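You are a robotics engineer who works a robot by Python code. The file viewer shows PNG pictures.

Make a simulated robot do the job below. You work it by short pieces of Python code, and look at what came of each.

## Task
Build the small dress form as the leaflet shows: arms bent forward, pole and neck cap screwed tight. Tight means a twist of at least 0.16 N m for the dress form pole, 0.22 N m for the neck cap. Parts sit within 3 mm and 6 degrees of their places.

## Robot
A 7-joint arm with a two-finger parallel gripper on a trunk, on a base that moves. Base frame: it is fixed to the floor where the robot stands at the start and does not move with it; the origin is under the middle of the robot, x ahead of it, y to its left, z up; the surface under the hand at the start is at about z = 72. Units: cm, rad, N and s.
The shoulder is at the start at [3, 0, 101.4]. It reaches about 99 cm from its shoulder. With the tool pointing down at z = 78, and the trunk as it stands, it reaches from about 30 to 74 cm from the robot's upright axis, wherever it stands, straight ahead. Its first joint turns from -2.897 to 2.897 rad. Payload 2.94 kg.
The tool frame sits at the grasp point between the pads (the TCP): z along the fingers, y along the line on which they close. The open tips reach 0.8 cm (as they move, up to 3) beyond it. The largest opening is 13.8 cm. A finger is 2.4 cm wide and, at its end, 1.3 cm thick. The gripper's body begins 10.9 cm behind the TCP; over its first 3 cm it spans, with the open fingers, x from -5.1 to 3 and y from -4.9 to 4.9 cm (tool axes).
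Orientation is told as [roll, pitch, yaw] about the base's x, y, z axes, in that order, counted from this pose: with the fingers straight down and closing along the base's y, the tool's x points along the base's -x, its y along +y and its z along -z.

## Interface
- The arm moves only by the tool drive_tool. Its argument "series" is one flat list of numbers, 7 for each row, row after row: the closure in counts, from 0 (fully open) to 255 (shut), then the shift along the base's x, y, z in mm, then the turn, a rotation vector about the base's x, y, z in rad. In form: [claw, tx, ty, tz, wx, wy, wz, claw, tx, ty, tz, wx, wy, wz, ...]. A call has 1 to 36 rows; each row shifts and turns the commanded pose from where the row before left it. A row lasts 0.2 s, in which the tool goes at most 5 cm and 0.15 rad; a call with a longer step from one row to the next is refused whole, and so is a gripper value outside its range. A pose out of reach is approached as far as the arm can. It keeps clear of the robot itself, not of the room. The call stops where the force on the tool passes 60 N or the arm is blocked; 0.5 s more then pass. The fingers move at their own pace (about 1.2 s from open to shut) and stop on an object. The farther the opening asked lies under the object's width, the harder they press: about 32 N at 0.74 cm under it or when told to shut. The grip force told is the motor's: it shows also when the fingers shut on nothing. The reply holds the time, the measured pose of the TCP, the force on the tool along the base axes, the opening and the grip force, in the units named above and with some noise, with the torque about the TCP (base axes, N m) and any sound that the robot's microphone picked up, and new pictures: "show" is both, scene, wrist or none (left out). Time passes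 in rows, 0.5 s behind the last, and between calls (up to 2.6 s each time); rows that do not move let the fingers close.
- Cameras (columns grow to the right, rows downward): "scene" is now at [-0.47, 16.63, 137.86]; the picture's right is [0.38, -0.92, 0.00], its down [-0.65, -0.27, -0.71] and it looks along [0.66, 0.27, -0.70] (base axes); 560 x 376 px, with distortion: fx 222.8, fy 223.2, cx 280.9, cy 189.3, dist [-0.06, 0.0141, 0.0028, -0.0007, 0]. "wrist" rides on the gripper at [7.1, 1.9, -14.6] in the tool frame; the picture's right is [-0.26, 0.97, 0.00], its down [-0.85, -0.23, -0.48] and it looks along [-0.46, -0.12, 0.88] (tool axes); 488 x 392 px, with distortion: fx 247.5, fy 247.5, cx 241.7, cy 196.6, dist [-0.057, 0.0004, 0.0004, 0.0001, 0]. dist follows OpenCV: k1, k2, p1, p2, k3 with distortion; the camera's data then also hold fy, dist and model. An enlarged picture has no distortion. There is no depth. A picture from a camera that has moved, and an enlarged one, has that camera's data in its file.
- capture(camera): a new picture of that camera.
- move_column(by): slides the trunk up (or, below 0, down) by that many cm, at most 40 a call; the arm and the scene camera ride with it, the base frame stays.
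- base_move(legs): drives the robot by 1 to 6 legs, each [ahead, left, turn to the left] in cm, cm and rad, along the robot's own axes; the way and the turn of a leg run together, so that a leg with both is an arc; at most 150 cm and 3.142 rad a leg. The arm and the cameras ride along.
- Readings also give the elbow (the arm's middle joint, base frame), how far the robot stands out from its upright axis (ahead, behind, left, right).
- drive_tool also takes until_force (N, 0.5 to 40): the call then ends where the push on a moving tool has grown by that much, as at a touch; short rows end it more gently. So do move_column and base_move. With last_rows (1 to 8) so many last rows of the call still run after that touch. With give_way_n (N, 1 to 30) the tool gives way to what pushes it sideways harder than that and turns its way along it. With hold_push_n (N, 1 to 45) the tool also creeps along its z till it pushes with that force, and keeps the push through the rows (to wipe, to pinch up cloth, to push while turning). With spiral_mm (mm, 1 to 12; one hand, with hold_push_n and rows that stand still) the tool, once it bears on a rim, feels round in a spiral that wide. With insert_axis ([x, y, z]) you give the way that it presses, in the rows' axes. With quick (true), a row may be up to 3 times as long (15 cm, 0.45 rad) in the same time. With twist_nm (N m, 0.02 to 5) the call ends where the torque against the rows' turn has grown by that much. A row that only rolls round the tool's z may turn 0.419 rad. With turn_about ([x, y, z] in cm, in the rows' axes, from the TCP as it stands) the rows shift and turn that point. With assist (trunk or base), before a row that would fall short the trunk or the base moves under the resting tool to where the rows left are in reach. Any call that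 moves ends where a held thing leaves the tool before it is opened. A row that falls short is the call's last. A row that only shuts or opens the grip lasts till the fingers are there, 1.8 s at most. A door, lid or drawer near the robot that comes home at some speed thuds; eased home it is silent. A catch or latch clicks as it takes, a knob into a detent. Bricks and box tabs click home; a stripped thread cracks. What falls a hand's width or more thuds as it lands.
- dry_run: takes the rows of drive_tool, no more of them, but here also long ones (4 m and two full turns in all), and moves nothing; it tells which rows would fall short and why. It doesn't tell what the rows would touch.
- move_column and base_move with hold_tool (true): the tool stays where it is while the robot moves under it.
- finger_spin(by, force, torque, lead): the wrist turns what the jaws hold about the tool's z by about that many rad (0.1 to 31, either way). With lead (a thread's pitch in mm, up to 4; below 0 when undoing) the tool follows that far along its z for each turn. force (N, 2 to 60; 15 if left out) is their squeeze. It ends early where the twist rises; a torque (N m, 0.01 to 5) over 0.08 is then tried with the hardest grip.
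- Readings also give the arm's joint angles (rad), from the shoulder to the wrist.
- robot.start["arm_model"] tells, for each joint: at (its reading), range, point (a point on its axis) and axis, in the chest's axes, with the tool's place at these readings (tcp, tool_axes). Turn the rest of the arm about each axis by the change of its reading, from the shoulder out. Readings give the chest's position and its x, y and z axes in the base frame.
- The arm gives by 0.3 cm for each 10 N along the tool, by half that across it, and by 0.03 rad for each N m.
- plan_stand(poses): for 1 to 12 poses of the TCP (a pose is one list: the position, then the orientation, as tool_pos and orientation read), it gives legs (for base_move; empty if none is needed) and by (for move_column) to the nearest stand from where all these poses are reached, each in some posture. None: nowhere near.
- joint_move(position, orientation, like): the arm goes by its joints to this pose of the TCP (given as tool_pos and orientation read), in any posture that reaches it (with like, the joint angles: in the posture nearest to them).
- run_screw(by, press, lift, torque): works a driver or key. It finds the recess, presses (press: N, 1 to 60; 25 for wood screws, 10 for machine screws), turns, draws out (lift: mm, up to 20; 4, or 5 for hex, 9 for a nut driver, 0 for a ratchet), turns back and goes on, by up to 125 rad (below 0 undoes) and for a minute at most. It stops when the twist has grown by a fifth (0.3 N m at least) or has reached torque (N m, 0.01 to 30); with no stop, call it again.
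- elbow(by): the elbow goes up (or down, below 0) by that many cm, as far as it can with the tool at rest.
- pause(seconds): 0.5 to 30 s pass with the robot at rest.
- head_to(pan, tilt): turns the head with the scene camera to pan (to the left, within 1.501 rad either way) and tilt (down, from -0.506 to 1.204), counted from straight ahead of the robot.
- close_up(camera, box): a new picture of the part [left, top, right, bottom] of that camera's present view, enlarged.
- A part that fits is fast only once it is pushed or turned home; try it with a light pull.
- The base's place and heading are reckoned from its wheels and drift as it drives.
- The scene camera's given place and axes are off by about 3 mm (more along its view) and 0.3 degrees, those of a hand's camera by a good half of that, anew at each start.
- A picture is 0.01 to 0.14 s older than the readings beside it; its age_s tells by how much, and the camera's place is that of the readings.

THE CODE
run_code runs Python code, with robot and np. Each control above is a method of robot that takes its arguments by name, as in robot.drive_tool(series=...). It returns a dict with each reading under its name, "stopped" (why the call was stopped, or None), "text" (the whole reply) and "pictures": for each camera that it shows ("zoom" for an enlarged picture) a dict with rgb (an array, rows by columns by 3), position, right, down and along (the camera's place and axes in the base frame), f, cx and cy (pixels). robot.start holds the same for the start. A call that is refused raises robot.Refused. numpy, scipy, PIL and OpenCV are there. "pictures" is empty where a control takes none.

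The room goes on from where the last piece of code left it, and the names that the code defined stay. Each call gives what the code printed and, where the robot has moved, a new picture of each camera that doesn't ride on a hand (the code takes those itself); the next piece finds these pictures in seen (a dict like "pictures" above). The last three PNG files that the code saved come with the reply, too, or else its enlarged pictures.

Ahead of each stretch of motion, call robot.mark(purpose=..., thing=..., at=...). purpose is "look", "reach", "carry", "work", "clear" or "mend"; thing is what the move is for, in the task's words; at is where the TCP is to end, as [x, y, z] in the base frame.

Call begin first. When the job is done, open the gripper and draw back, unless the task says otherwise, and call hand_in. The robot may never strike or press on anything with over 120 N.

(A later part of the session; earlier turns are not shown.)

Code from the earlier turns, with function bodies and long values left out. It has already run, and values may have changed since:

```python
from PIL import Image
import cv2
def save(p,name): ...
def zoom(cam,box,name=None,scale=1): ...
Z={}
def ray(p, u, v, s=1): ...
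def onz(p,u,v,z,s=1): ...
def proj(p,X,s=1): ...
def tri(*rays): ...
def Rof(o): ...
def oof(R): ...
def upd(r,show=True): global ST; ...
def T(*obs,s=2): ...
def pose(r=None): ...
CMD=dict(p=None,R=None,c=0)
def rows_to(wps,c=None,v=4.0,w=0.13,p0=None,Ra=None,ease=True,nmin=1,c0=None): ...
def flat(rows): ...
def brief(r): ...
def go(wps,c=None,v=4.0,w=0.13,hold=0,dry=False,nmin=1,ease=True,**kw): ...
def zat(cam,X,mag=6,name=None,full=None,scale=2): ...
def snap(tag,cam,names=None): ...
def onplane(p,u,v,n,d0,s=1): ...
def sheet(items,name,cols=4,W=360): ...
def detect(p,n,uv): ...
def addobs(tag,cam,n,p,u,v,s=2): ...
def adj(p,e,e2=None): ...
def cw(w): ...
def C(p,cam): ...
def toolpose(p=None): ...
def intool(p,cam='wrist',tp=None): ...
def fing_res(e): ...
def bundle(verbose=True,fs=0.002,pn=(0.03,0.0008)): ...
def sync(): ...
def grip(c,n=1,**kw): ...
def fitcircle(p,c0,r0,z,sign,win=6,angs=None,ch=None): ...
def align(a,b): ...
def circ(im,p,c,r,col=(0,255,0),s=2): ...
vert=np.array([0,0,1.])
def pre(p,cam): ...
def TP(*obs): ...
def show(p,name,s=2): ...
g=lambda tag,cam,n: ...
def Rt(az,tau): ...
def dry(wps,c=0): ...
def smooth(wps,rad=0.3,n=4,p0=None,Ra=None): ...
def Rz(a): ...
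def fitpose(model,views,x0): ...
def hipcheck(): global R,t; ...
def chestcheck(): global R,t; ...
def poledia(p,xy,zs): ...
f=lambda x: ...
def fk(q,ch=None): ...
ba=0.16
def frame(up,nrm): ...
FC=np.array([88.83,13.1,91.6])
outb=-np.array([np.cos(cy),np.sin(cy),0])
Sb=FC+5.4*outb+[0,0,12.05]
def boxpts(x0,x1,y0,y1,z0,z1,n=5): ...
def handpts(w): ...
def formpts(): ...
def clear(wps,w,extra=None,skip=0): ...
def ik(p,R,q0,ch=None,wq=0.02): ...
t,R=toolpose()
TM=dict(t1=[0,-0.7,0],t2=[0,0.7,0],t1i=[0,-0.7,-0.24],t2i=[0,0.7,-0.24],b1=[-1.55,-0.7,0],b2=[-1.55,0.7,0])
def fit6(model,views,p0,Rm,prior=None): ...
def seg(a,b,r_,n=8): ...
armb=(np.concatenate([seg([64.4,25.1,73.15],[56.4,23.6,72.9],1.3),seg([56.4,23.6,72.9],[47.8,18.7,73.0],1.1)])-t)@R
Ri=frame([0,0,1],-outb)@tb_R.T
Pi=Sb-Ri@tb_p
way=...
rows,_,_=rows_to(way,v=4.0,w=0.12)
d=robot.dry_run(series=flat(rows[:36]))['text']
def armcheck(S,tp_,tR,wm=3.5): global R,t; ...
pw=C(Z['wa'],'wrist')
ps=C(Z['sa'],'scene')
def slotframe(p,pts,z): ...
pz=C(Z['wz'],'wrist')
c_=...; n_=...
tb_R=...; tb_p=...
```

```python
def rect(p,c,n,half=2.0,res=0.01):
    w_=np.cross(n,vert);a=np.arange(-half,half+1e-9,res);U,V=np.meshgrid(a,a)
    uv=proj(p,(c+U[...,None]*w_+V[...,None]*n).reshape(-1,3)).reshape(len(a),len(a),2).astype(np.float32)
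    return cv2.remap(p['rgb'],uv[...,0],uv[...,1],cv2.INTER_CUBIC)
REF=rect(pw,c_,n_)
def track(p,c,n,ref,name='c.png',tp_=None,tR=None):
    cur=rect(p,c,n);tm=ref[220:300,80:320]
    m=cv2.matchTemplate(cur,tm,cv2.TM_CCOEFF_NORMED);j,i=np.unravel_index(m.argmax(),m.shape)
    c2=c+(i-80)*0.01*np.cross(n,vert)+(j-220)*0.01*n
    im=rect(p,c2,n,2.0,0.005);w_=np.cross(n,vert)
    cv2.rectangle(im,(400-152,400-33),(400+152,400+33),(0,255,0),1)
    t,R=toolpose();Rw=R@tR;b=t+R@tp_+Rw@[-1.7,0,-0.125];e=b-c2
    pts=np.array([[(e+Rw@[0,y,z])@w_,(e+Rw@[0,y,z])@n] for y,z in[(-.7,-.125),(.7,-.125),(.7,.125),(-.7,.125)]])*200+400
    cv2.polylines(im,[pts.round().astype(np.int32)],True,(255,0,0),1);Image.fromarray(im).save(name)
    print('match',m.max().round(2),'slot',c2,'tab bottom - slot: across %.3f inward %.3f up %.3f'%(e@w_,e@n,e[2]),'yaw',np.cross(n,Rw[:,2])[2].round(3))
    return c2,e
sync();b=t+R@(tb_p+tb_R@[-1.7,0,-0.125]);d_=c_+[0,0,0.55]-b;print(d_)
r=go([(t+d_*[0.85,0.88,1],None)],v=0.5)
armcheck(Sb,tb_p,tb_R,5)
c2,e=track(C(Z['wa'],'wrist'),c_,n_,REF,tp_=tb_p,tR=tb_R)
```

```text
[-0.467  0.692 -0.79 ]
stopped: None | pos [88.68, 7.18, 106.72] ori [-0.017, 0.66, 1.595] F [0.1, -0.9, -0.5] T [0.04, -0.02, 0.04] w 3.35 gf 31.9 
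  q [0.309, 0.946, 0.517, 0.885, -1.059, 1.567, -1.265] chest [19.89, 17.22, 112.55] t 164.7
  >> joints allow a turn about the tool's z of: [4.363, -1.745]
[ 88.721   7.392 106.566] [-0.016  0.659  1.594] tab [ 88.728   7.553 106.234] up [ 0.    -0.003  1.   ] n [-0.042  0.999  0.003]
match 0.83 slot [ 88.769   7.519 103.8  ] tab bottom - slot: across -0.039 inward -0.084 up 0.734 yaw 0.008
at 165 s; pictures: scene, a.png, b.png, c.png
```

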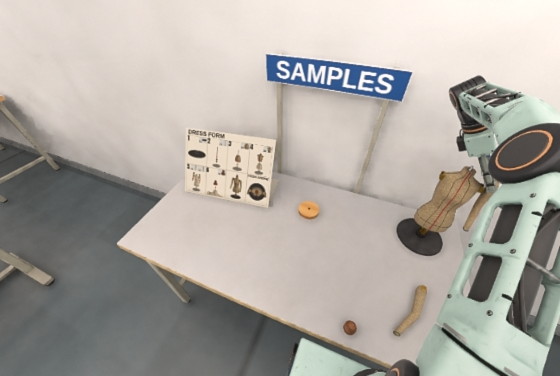

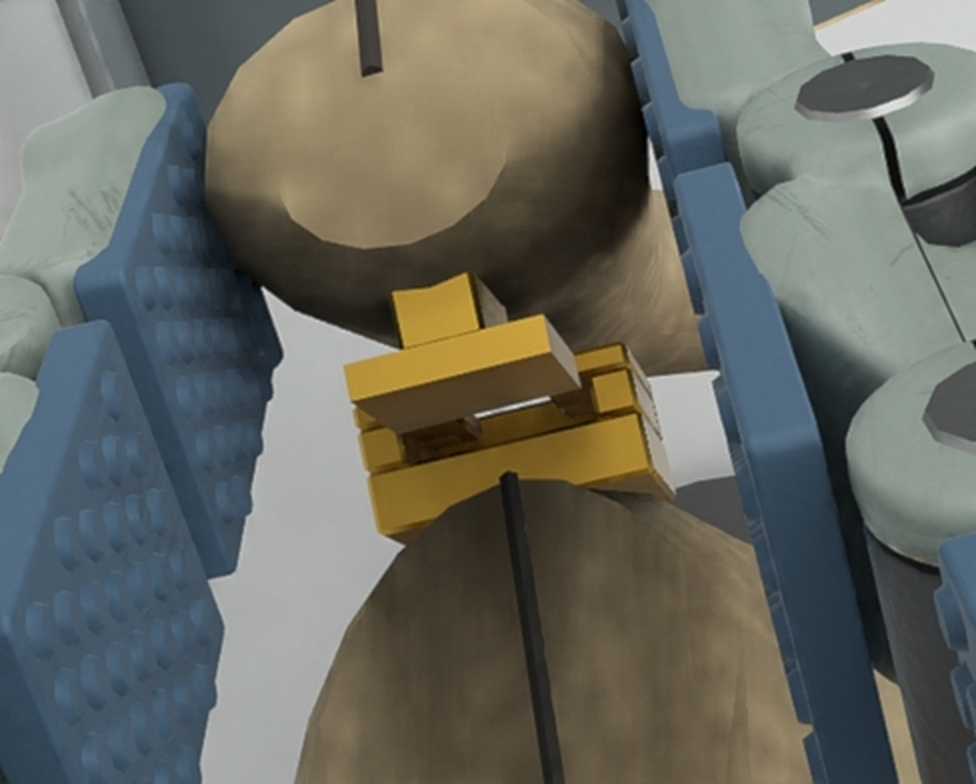

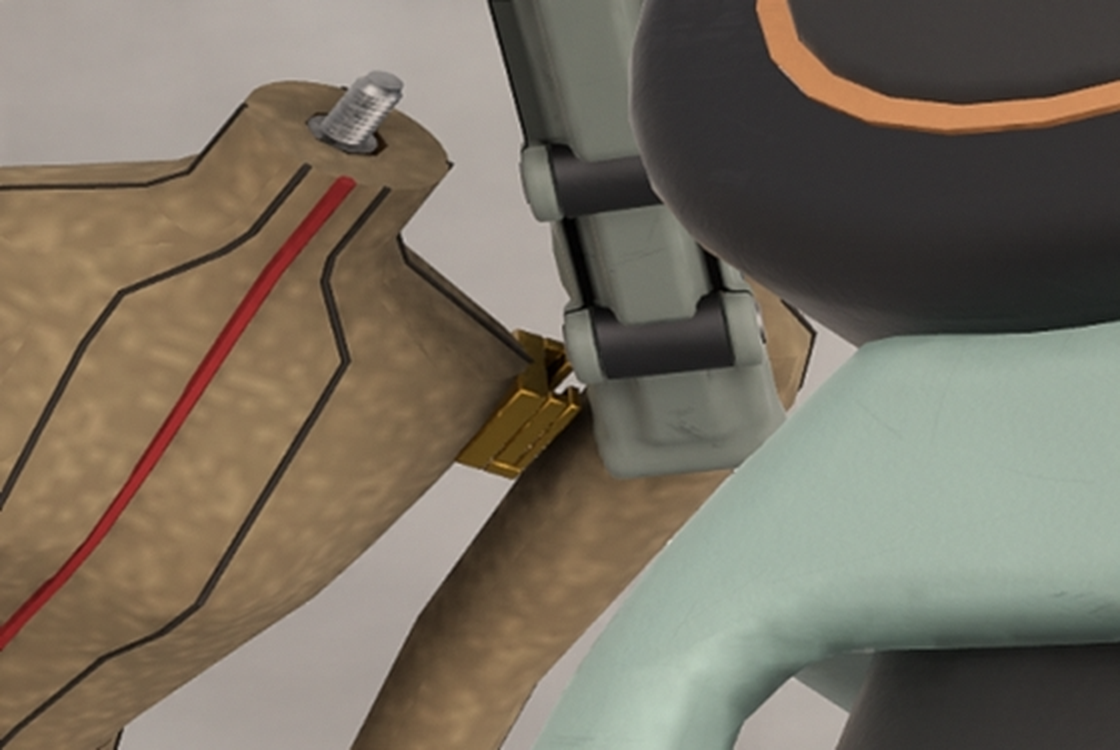

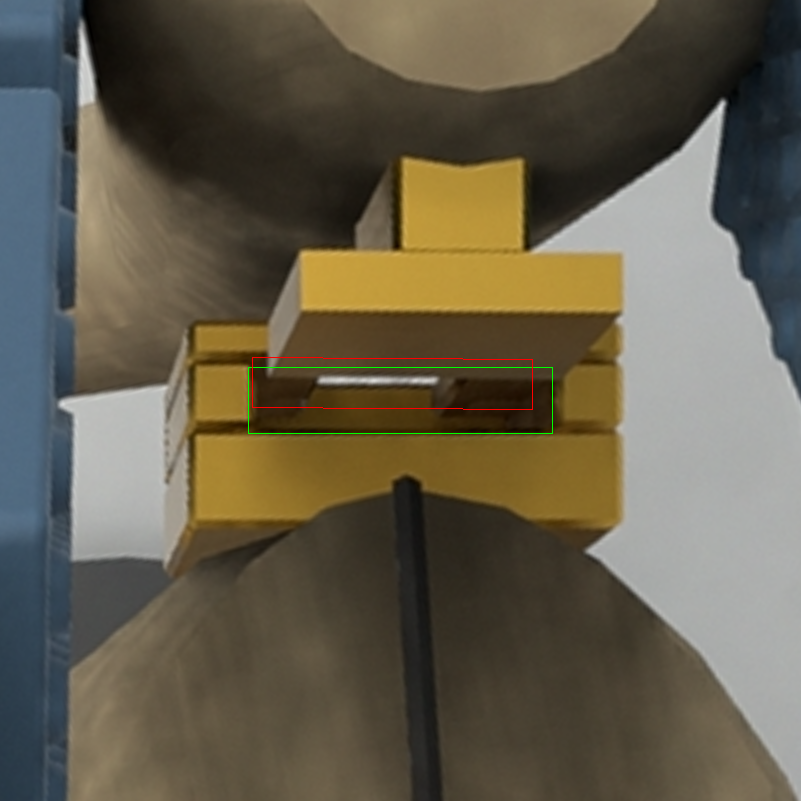

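```python
sync();w_=np.cross(n_,vert)
r=go([(t+0.05*w_+0.06*n_+[0,0,-0.5],None)],v=0.25,ease=False,until_force=2.5)
armcheck(Sb,tb_p,tb_R,5)
c2,e=track(C(Z['wa'],'wrist'),c_,n_,REF,tp_=tb_p,tR=tb_R)
```

```text
stopped: None | pos [88.78, 7.09, 106.18] ori [-0.017, 0.66, 1.595] F [0.4, 0.3, 0.3] T [0.01, -0.01, 0.02] w 3.35 gf 31.2 
  q [0.309, 0.953, 0.513, 0.887, -1.059, 1.56, -1.26] chest [19.89, 17.21, 112.55] t 165.8
  >> joints allow a turn about the tool's z of: [4.363, -1.745]
[ 88.812   7.295 106.197] [-0.017  0.659  1.593] tab [ 88.819   7.457 105.865] up [-0.001 -0.003  1.   ] n [-0.04   0.999  0.003]
match 0.84 slot [ 88.803   7.4   103.8  ] tab bottom - slot: across 0.020 inward -0.063 up 0.365 yaw 0.007
at 166 s; pictures: scene, a.png, b.png, c.png
```

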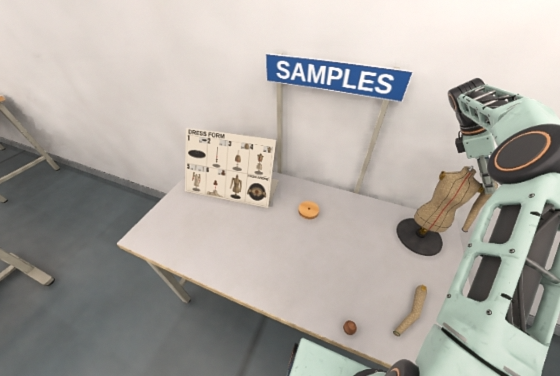

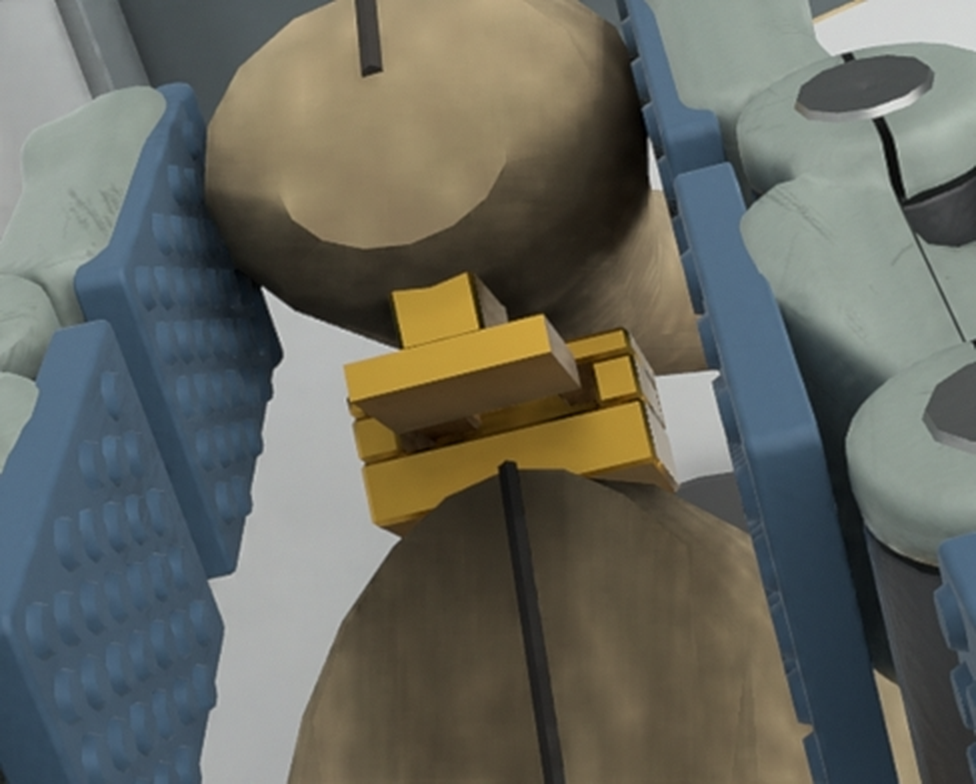

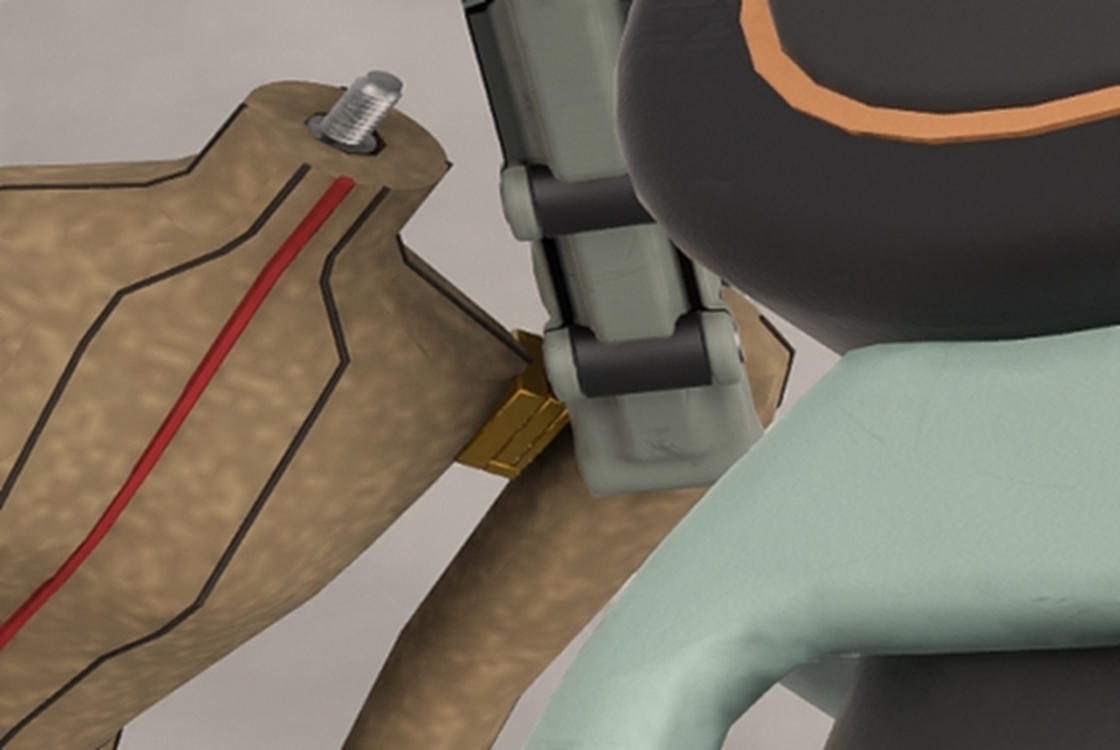

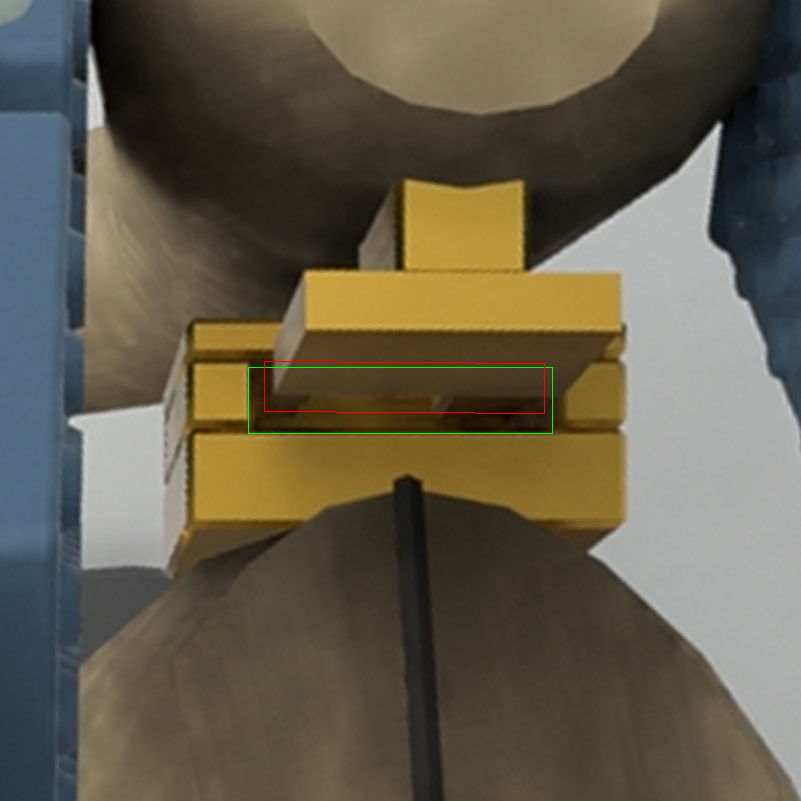

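```python
sync()
robot.mark(purpose='work',thing='left arm (blue band)',at=list(t+[0,0,-2.1]))
r=go([(t+0.04*n_+[0,0,-0.2],None),(t+0.05*n_+[0,0,-1.3],None)],v=0.15,ease=False,until_force=2.5)
armcheck(Sb,tb_p,tb_R,5)
c2,e=track(C(Z['wa'],'wrist'),c_,n_,REF,tp_=tb_p,tR=tb_R)
```

```text
stopped: stopped in row 5: the force on the tool changed by as much as was asked; the commanded pose now lies on the row's line, as far along as the tool got | pos [88.6, 7.21, 105.85] ori [-0.017, 0.66, 1.595] F [-0.1, 0.2, 0.6] T [0.03, -0.04, 0.01] w 3.35 gf 31.3 
  q [0.323, 0.956, 0.546, 0.902, -1.086, 1.564, -1.244] chest [20.0, 17.2, 112.4] t 167.3
  >> joints allow a turn about the tool's z of: [4.363, -1.745]
  >> stopped in row 5: the force on the tool changed by as much as was asked; the commanded pose now lies on the row's line, as far along as the tool got
[ 88.675   7.331 105.733] [-0.019  0.66   1.592] tab [ 88.682   7.492 105.401] up [-0.002 -0.002  1.   ] n [-0.041  0.999  0.002]
match 0.83 slot [ 88.744   7.378 103.8  ] tab bottom - slot: across -0.053 inward -0.005 up -0.099 yaw 0.007
at 167 s; pictures: scene, a.png, b.png, c.png
```

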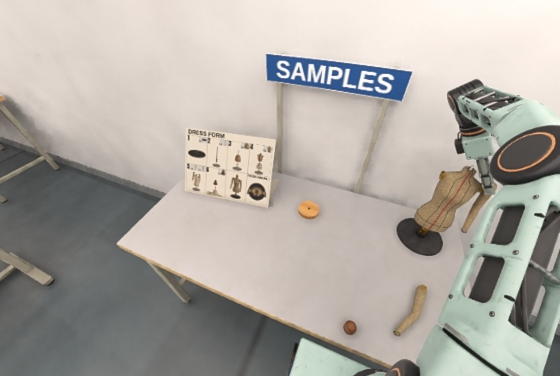

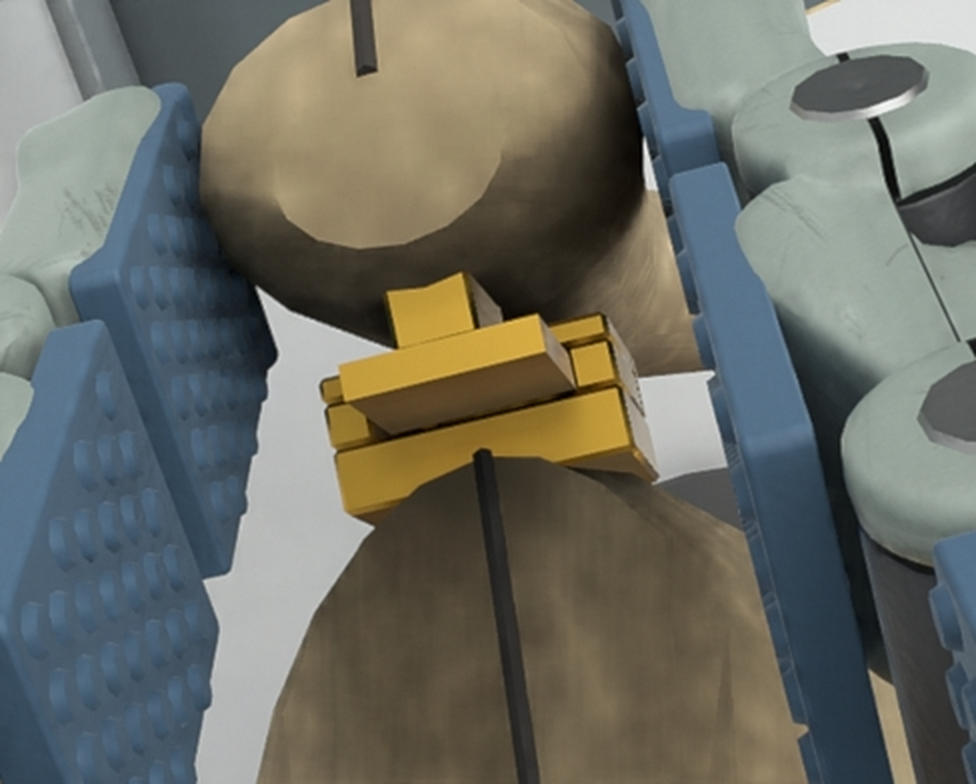

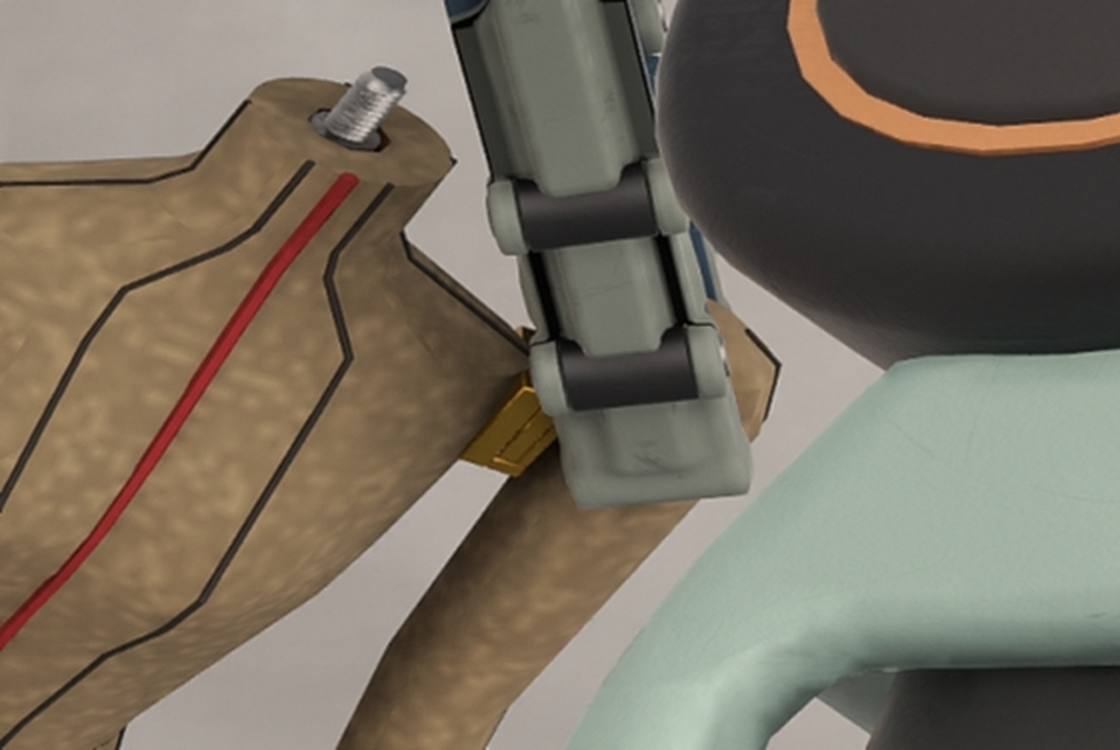

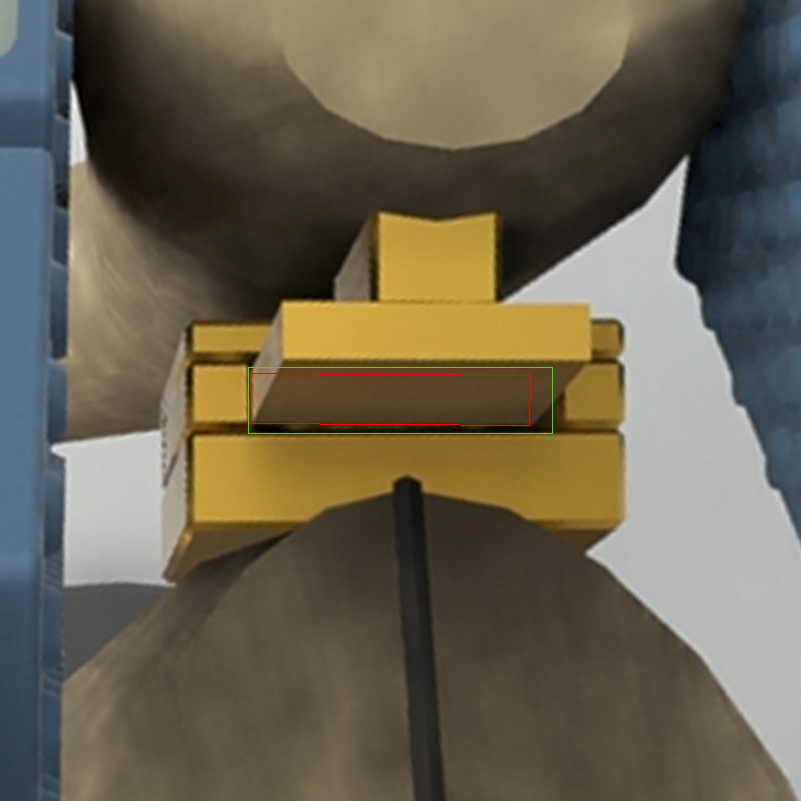

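```python
sync()
r=go([(t+0.07*w_+[0,0,0.0],None),(t+0.08*w_+[0,0,-1.0],None)],v=0.1,ease=False,until_force=3.5)
armcheck(Sb,tb_p,tb_R,5)
c2,e=track(C(Z['wa'],'wrist'),c_,n_,REF,tp_=tb_p,tR=tb_R)
```

```text
stopped: None | pos [88.75, 7.28, 104.87] ori [-0.017, 0.66, 1.595] F [0.8, 0.0, -0.3] T [0.02, 0.0, 0.0] w 3.35 gf 31.2 
  q [0.321, 0.965, 0.541, 0.911, -1.086, 1.552, -1.232] chest [20.0, 17.19, 112.4] t 169.8
  >> joints allow a turn about the tool's z of: [4.363, -1.745]
[ 88.74    7.379 104.756] [-0.017  0.659  1.595] tab [ 88.747   7.54  104.424] up [-0.    -0.003  1.   ] n [-0.042  0.999  0.003]
match 0.83 slot [ 88.722   7.417 103.8  ] tab bottom - slot: across 0.030 inward 0.003 up -1.076 yaw 0.009
at 170 s; pictures: scene, a.png, b.png, c.png
```

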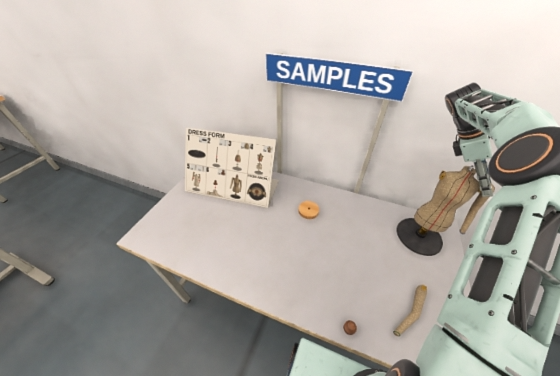

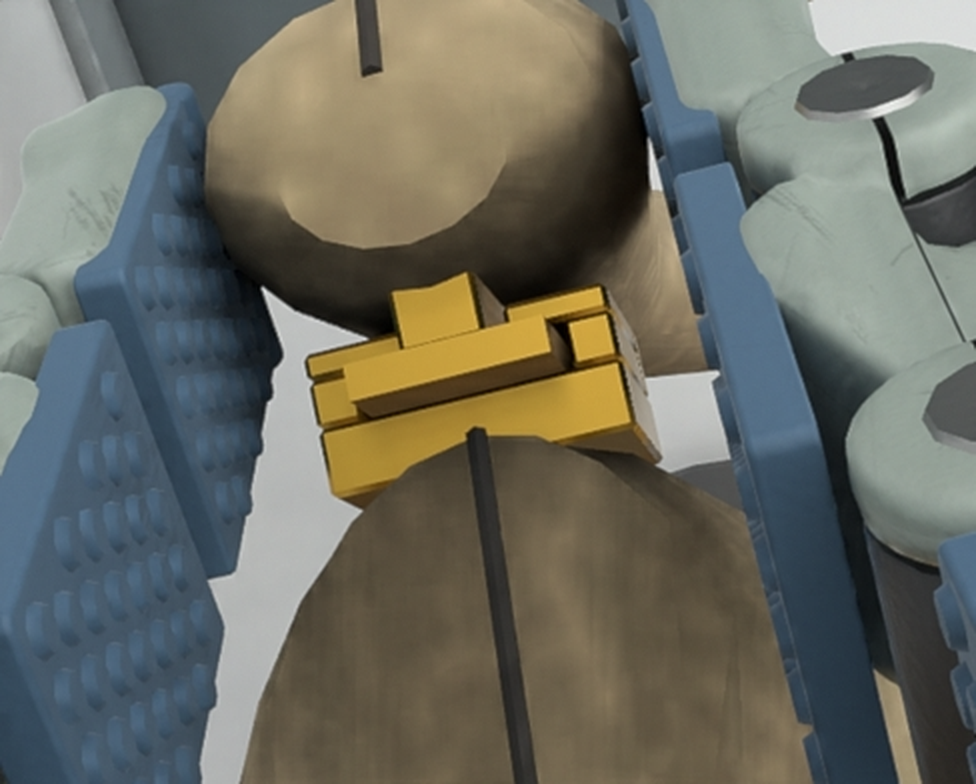

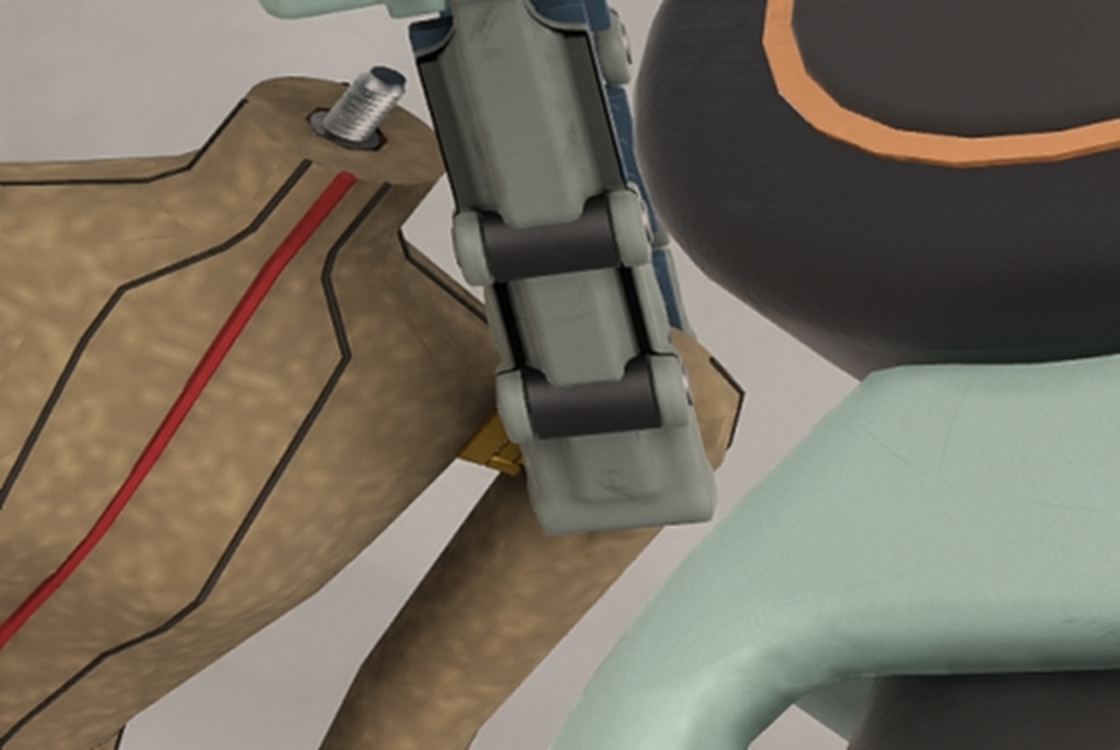

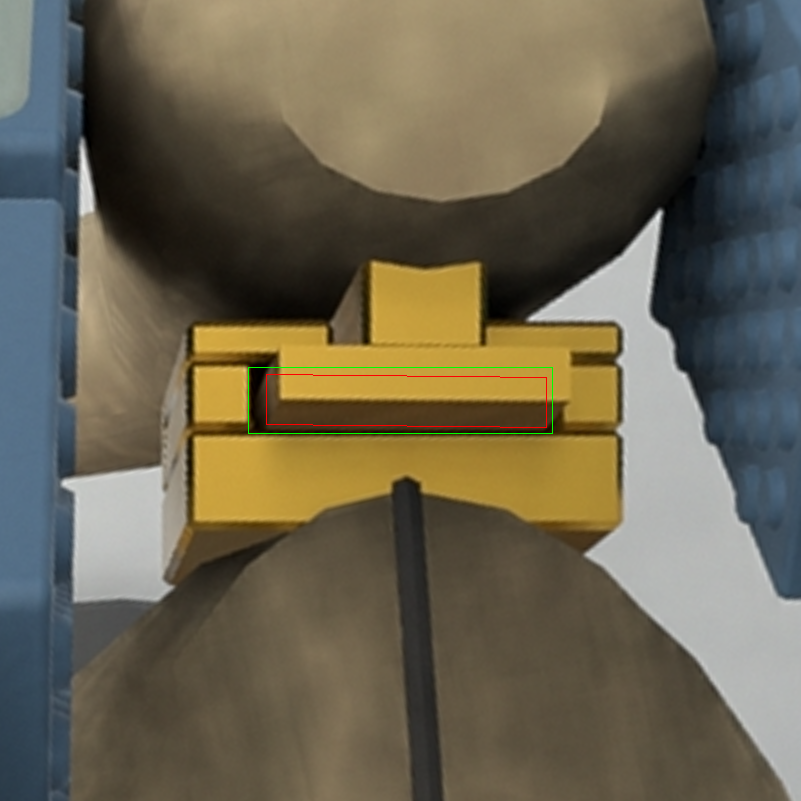

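```python
sync()
r=go([(t+[0,0,-1.2],None)],v=0.12,ease=False,until_force=5)
armcheck(Sb,tb_p,tb_R,5)
c2,e=track(C(Z['wa'],'wrist'),c_,n_,REF,tp_=tb_p,tR=tb_R)
```

```text
stopped: stopped in row 9: the force on the tool changed by as much as was asked; the commanded pose now lies on the row's line, as far along as the tool got | pos [89.0, 7.31, 104.03] ori [-0.017, 0.66, 1.595] F [0.0, -0.3, 1.7] T [-0.01, 0.01, 0.01] w 3.35 gf 31.6 
  q [0.323, 0.972, 0.536, 0.918, -1.086, 1.539, -1.223] chest [20.0, 17.2, 112.4] t 172.1
  >> joints allow a turn about the tool's z of: [4.363, -1.745]
  >> stopped in row 9: the force on the tool changed by as much as was asked; the commanded pose now lies on the row's line, as far along as the tool got
[ 88.813   7.336 104.076] [-0.016  0.659  1.595] tab [ 88.819   7.497 103.744] up [ 0.    -0.003  1.   ] n [-0.042  0.999  0.003]
match 0.79 slot [ 88.754   7.358 103.8  ] tab bottom - slot: across 0.070 inward 0.017 up -1.757 yaw 0.008
at 172 s; pictures: scene, a.png, b.png, c.png
```

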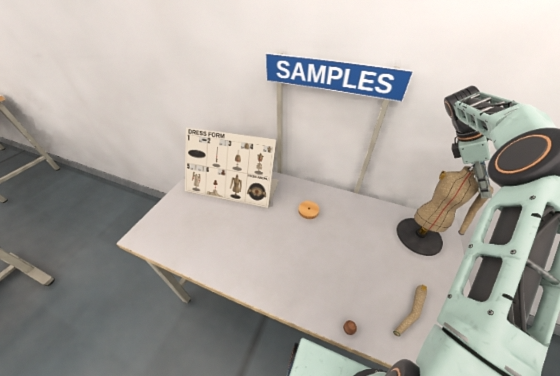

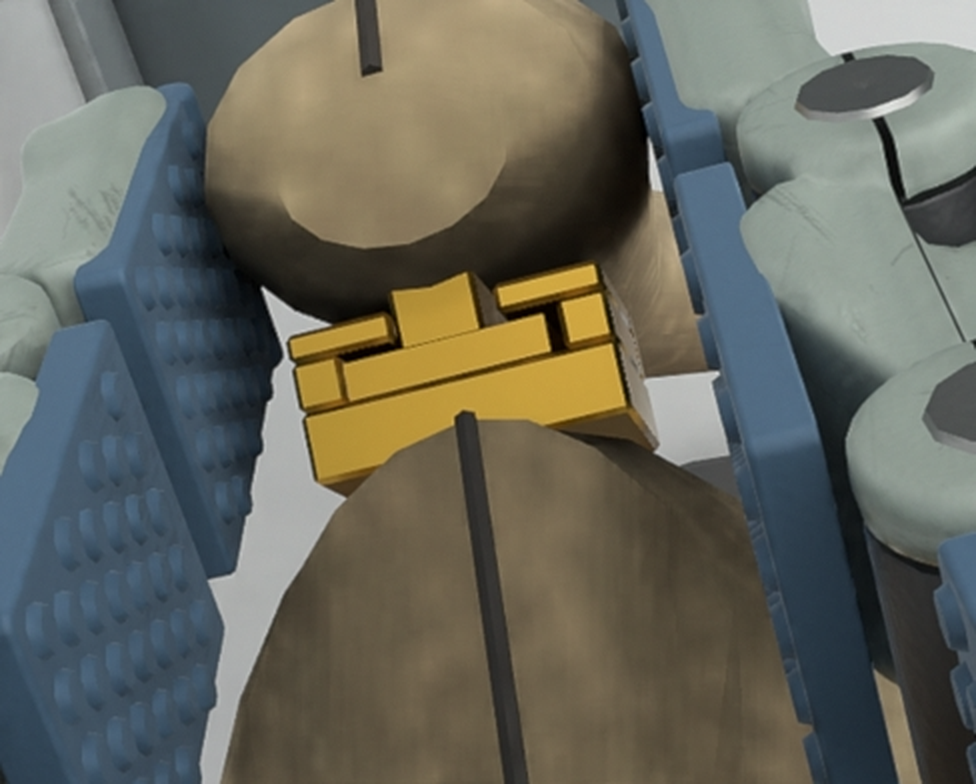

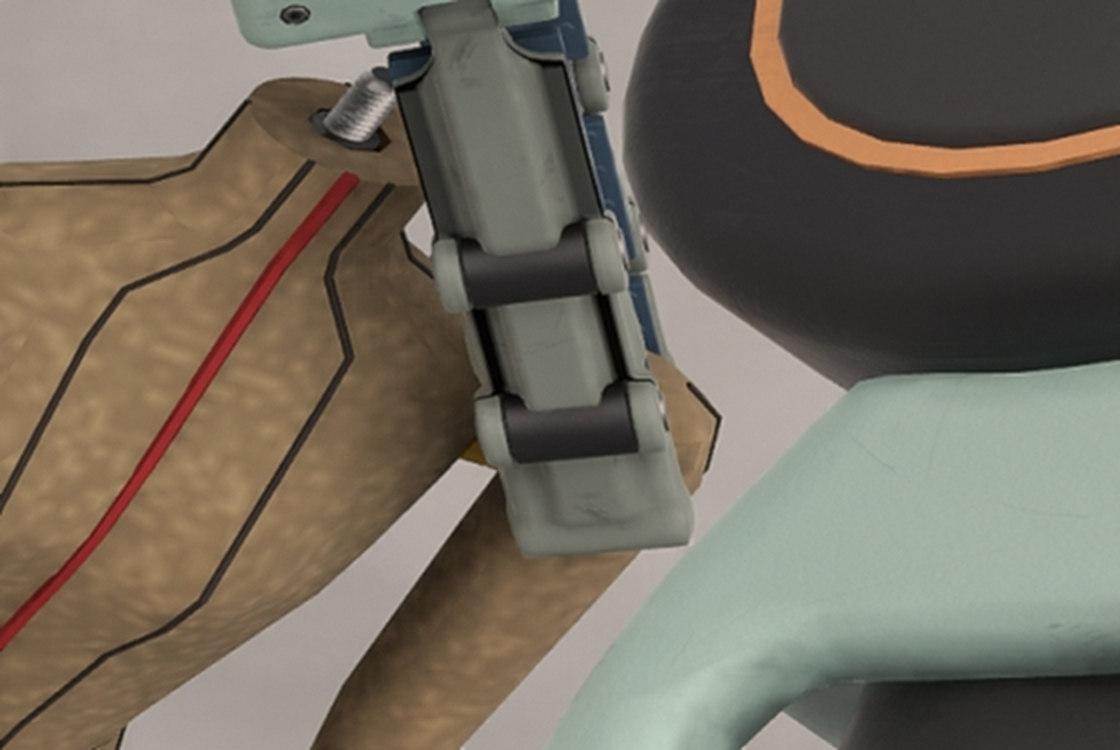

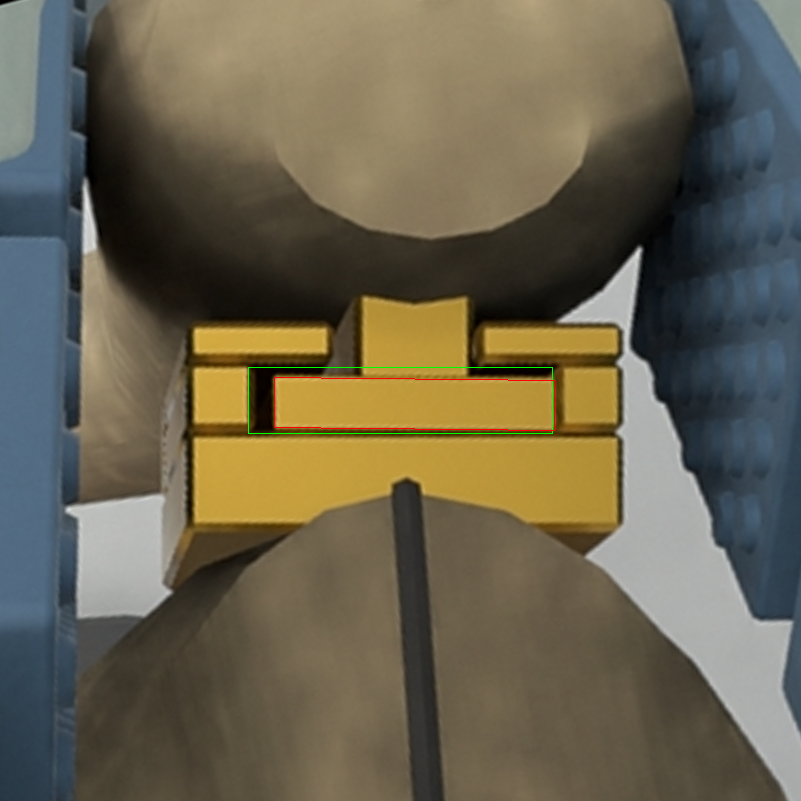

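```python
OBST=[formpts(),armb@R.T+t]
ga=-0.027;gdir=np.array([np.cos(ga),np.sin(ga),0])
G1=np.array([61.0,8.8,75.3]);R1=Rt(np.pi+ga,0)
turn=-1.7;R2=Rt(np.pi+ga+turn,0)
gd2=Rz(turn)@gdir
Rg2=Rt(np.pi+ga+turn,np.radians(58));tip2=G1+gd2*(5.18-2.15);tip2[2]=73.28;G3=tip2-2.85*Rg2[:,2]
sync()
upb=(t+[0,0,4.5]+1.0*outb,None)
w2=smooth([([72,5,104],Rt(2.2,-0.2)),(G1+[0,0,12],R1),(G1+[0,0,4],R1)],0.4,3,p0=upb[0],Ra=CMD['R'])
clear([upb]+w2,5.5)
dry([upb]+w2+[(G1,R1)])
dry([upb]+w2+[(G1,R1),(G1+[0,0,2],R1),(G1+[0,0,2],R2),(G1,R2),(G3,Rg2)])
```

```text
form [ 1.7  2.7  2.5  1.3  1.1  1.3  2.1  3.3  4.5  5.7  6.9  7.9  8.6  9.3 10.2 11.1 12.1 13.1 14.1 15.1 16.1 15.8 15.5 15.2 14.8 14.4 13.9 13.6 13.5 13.7] min 1.1 table min 4.75
every row is in reach
every row is in reach
at 172 s; pictures: scene
```

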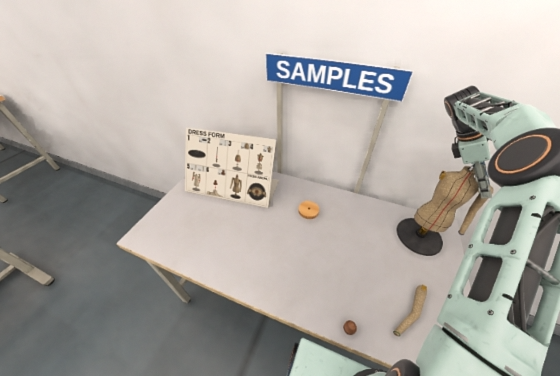

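```python
upb=(t+[0,0,6]+2.0*outb,None)
w2=smooth([([72,5,106],Rt(2.2,-0.2)),(G1+[0,0,12],R1),(G1+[0,0,4],R1)],0.4,3,p0=upb[0],Ra=CMD['R'])
clear([upb]+w2,5.5)
robot.mark(purpose='clear',thing='left arm (blue band)',at=list(upb[0]))
r=grip(cw(5.5))
r=go([upb],v=2.5,ease=False)
Z['w27']=zat('wrist',c_,3.5,'c.png')
robot.mark(purpose='reach',thing='right arm (green band)',at=list(G1))
r=go(w2,v=4.8,w=0.145)
t,R=toolpose();print(t,oof(R))
Z['w28']=zat('wrist',[61,8.8,73],1.8,'a.png')
Z['s28']=zat('scene',[61,8.8,75],5,'b.png')
```

```text
form [ 1.6  2.6  3.9  3.6  2.6  2.2  2.4  3.2  4.1  5.2  6.4  7.5  8.4  9.1  9.8 10.5 11.2 12.1 13.2 14.2 15.2 16.2 15.9 15.6 15.3 14.8 14.4 13.9 13.6 13.5 13.7] min 1.62 table min 4.75
stopped: None | pos [88.99, 7.31, 104.02] ori [-0.017, 0.66, 1.595] F [1.2, 0.4, 0.4] T [0.01, 0.03, 0.02] w 5.5 gf 0.2 
  q [0.323, 0.972, 0.536, 0.918, -1.086, 1.539, -1.223] chest [20.0, 17.19, 112.4] t 172.6
  >> mean force: [0.18, 0.2, 0.19]
  >> joints allow a turn about the tool's z of: [4.363, -1.745]
stopped: None | pos [89.05, 5.22, 110.05] ori [-0.017, 0.659, 1.595] F [-0.2, -0.8, -0.2] T [0.02, -0.01, -0.03] w 5.5 gf 0.1 
  q [0.321, 0.941, 0.525, 0.784, -1.066, 1.618, -1.365] chest [20.01, 17.2, 112.4] t 173.7
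  >> joints allow a turn about the tool's z of: [4.538, -1.571]
stopped: None | pos [60.92, 8.67, 79.3] ori [-0.001, 0.0, 3.111] F [-0.4, 0.2, 0.4] T [0.02, -0.04, -0.01] w 5.5 gf 0.0 
  q [1.063, 0.843, 0.749, 2.159, -1.114, 0.602, -2.402] chest [19.99, 17.19, 112.43] t 177.2
  >> joints allow a turn about the tool's z of: [6.283, -0.698]
[60.828  8.965 79.279] [-0.     0.002  3.111]
at 177 s; pictures: scene, c.png, a.png, b.png
```

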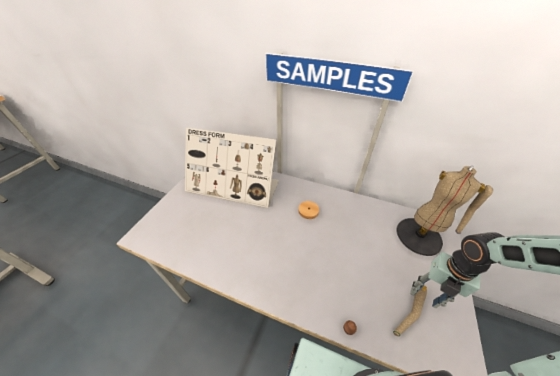

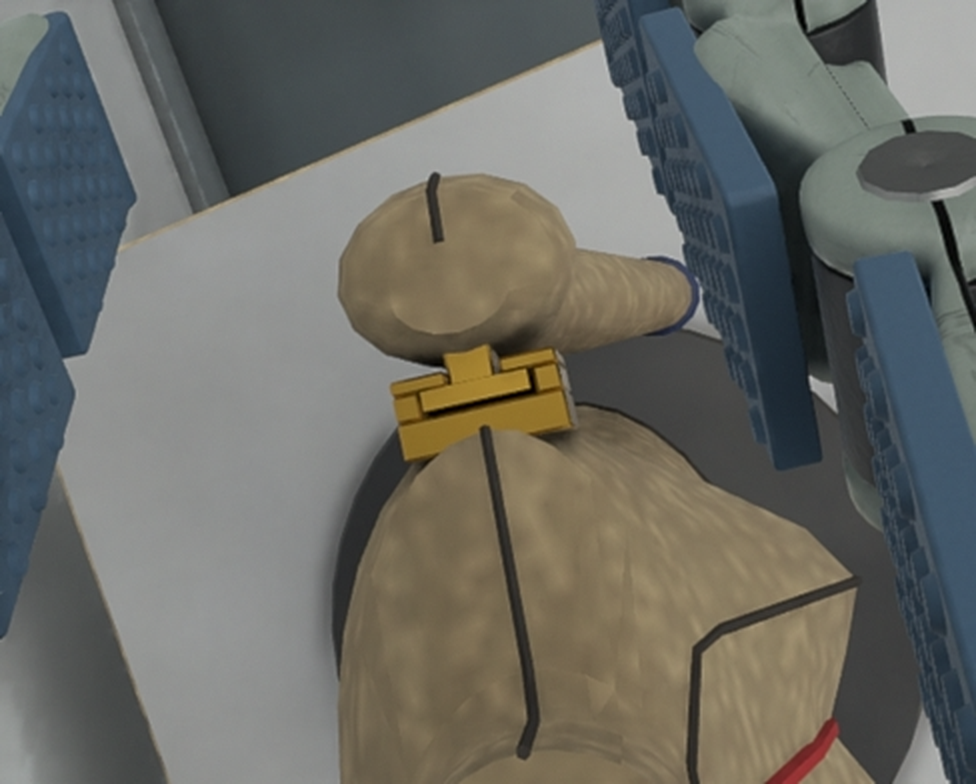

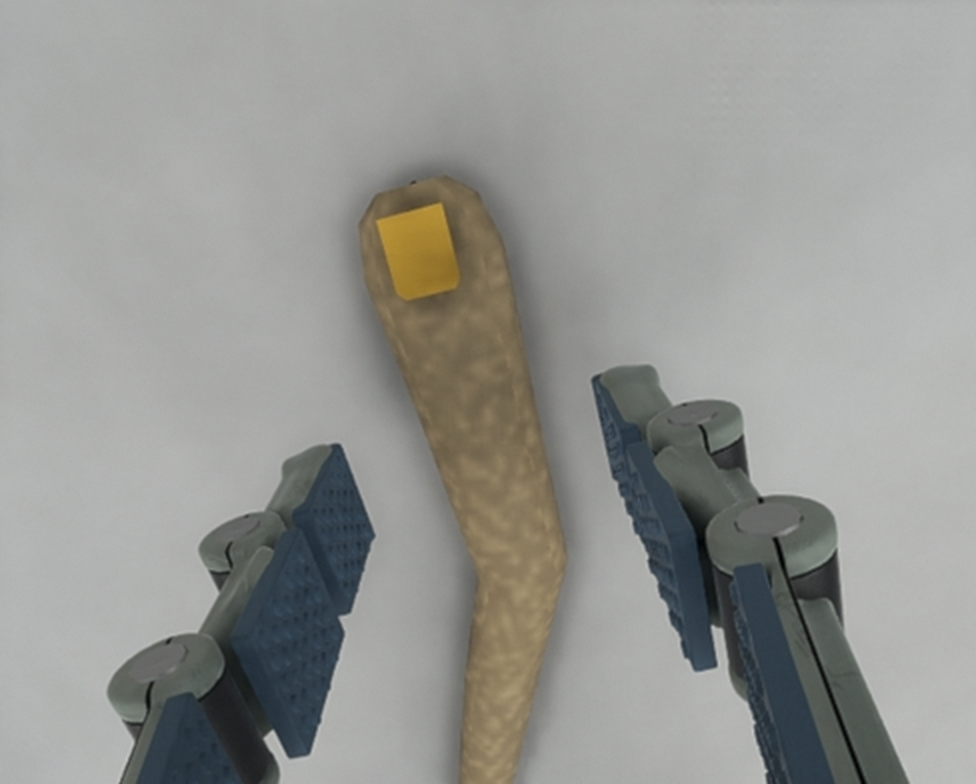

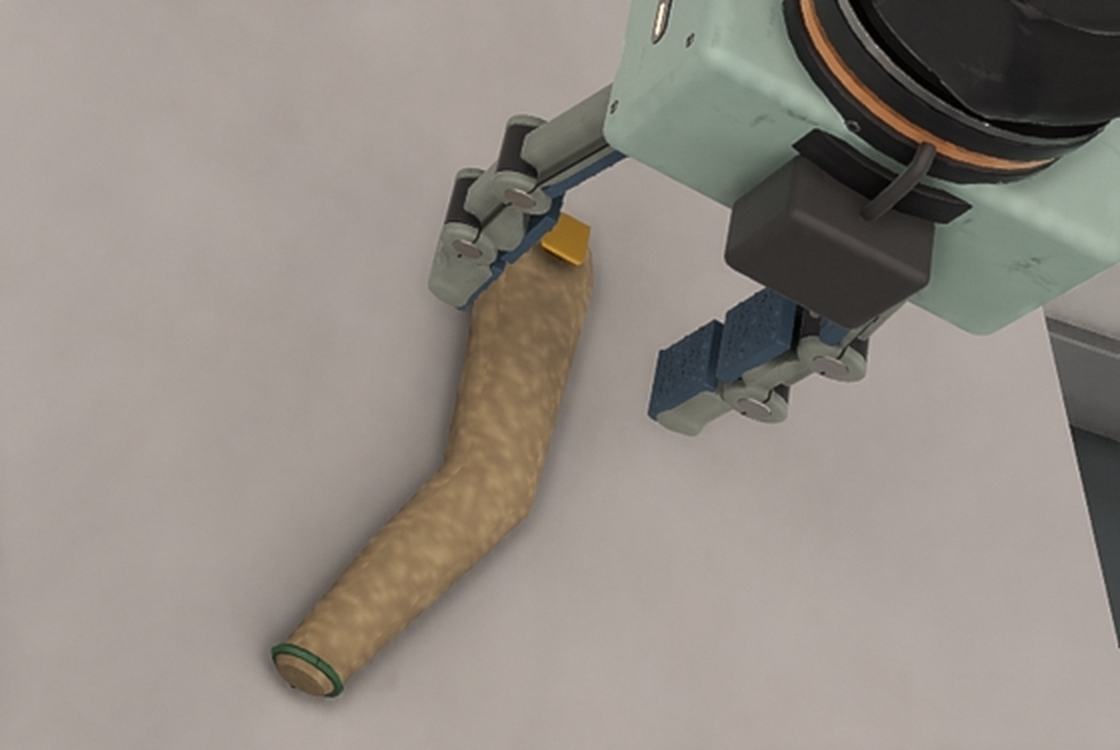

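```python
pw=C(Z['w28'],'wrist')
E=[onz(pw,*uv,73.0,2) for uv in [(366,289),(506,255),(474,570),(567,550)]];print(np.array(E))
print('tab',tri(ray(pw,442,203,2),ray(C(Z['s28'],'scene'),590,227,2)))
yc=np.mean([e_[1] for e_ in E]);G1=np.array([61.0,yc,75.3]);sync()
r=go([(G1,R1)],c=cw(4.6),v=1.6)
r=grip(cw(2.3),2)
t,R=toolpose();print(t,oof(R));zpick=t[2]
if 2.5<r['grip_width']<3.4:
    robot.mark(purpose='carry',thing='right arm (green band)',at=list(G1))
    r=go(smooth([(G1+[0,0,2],R1),(G1+[0,0,2],R2),(G1+[0,0,0.6],R2)],0.2),v=1.5,w=0.145)
    t,R=toolpose();print(t,oof(R))
    Z['w29']=zat('wrist',t-[0,0,2],1.8,'a.png')
    Z['s29']=zat('scene',[62,11,75],4,'b.png')
```

```text
[[64.458 10.664 73.   ]
 [64.231  7.271 73.   ]
 [56.363 10.503 73.   ]
 [56.223  7.854 73.   ]]
tab (array([65.939,  8.126, 75.307]), [0.039, 0.039])
stopped: None | pos [61.25, 8.69, 75.37] ori [0.001, 0.0, 3.118] F [-0.2, 0.3, -0.1] T [-0.01, 0.0, -0.02] w 4.6 gf 0.0 
  q [1.0, 0.929, 0.665, 2.126, -1.229, 0.552, -2.321] chest [19.92, 17.36, 112.38] t 178.6
  >> joints allow a turn about the tool's z of: [6.283, -0.698]
stopped: None | pos [61.25, 8.68, 75.37] ori [0.001, 0.0, 3.118] F [-0.1, -0.1, 0.4] T [-0.02, 0.01, -0.01] w 3.12 gf 31.2 
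  q [1.0, 0.929, 0.665, 2.126, -1.227, 0.552, -2.321] chest [19.92, 17.36, 112.38] t 179.7
  >> mean force: [0.03, 0.06, 0.08]
  >> joints allow a turn about the tool's z of: [6.283, -0.698]
[61.206  8.923 75.403] [-0.001 -0.     3.118]
stopped: None | pos [61.14, 8.74, 75.92] ori [-0.006, 0.002, 1.42] F [0.9, -0.2, -0.9] T [0.0, 0.03, 0.01] w 3.12 gf 31.0 
  q [0.717, 0.796, 0.34, 2.131, -0.81, 0.339, -0.929] chest [19.93, 17.36, 112.4] t 183.3
  >> joints allow a turn about the tool's z of: [5.76, -2.443]
[61.222  8.973 75.752] [-0.004  0.002  1.42 ]
at 183 s; pictures: scene, a.png, b.png
```

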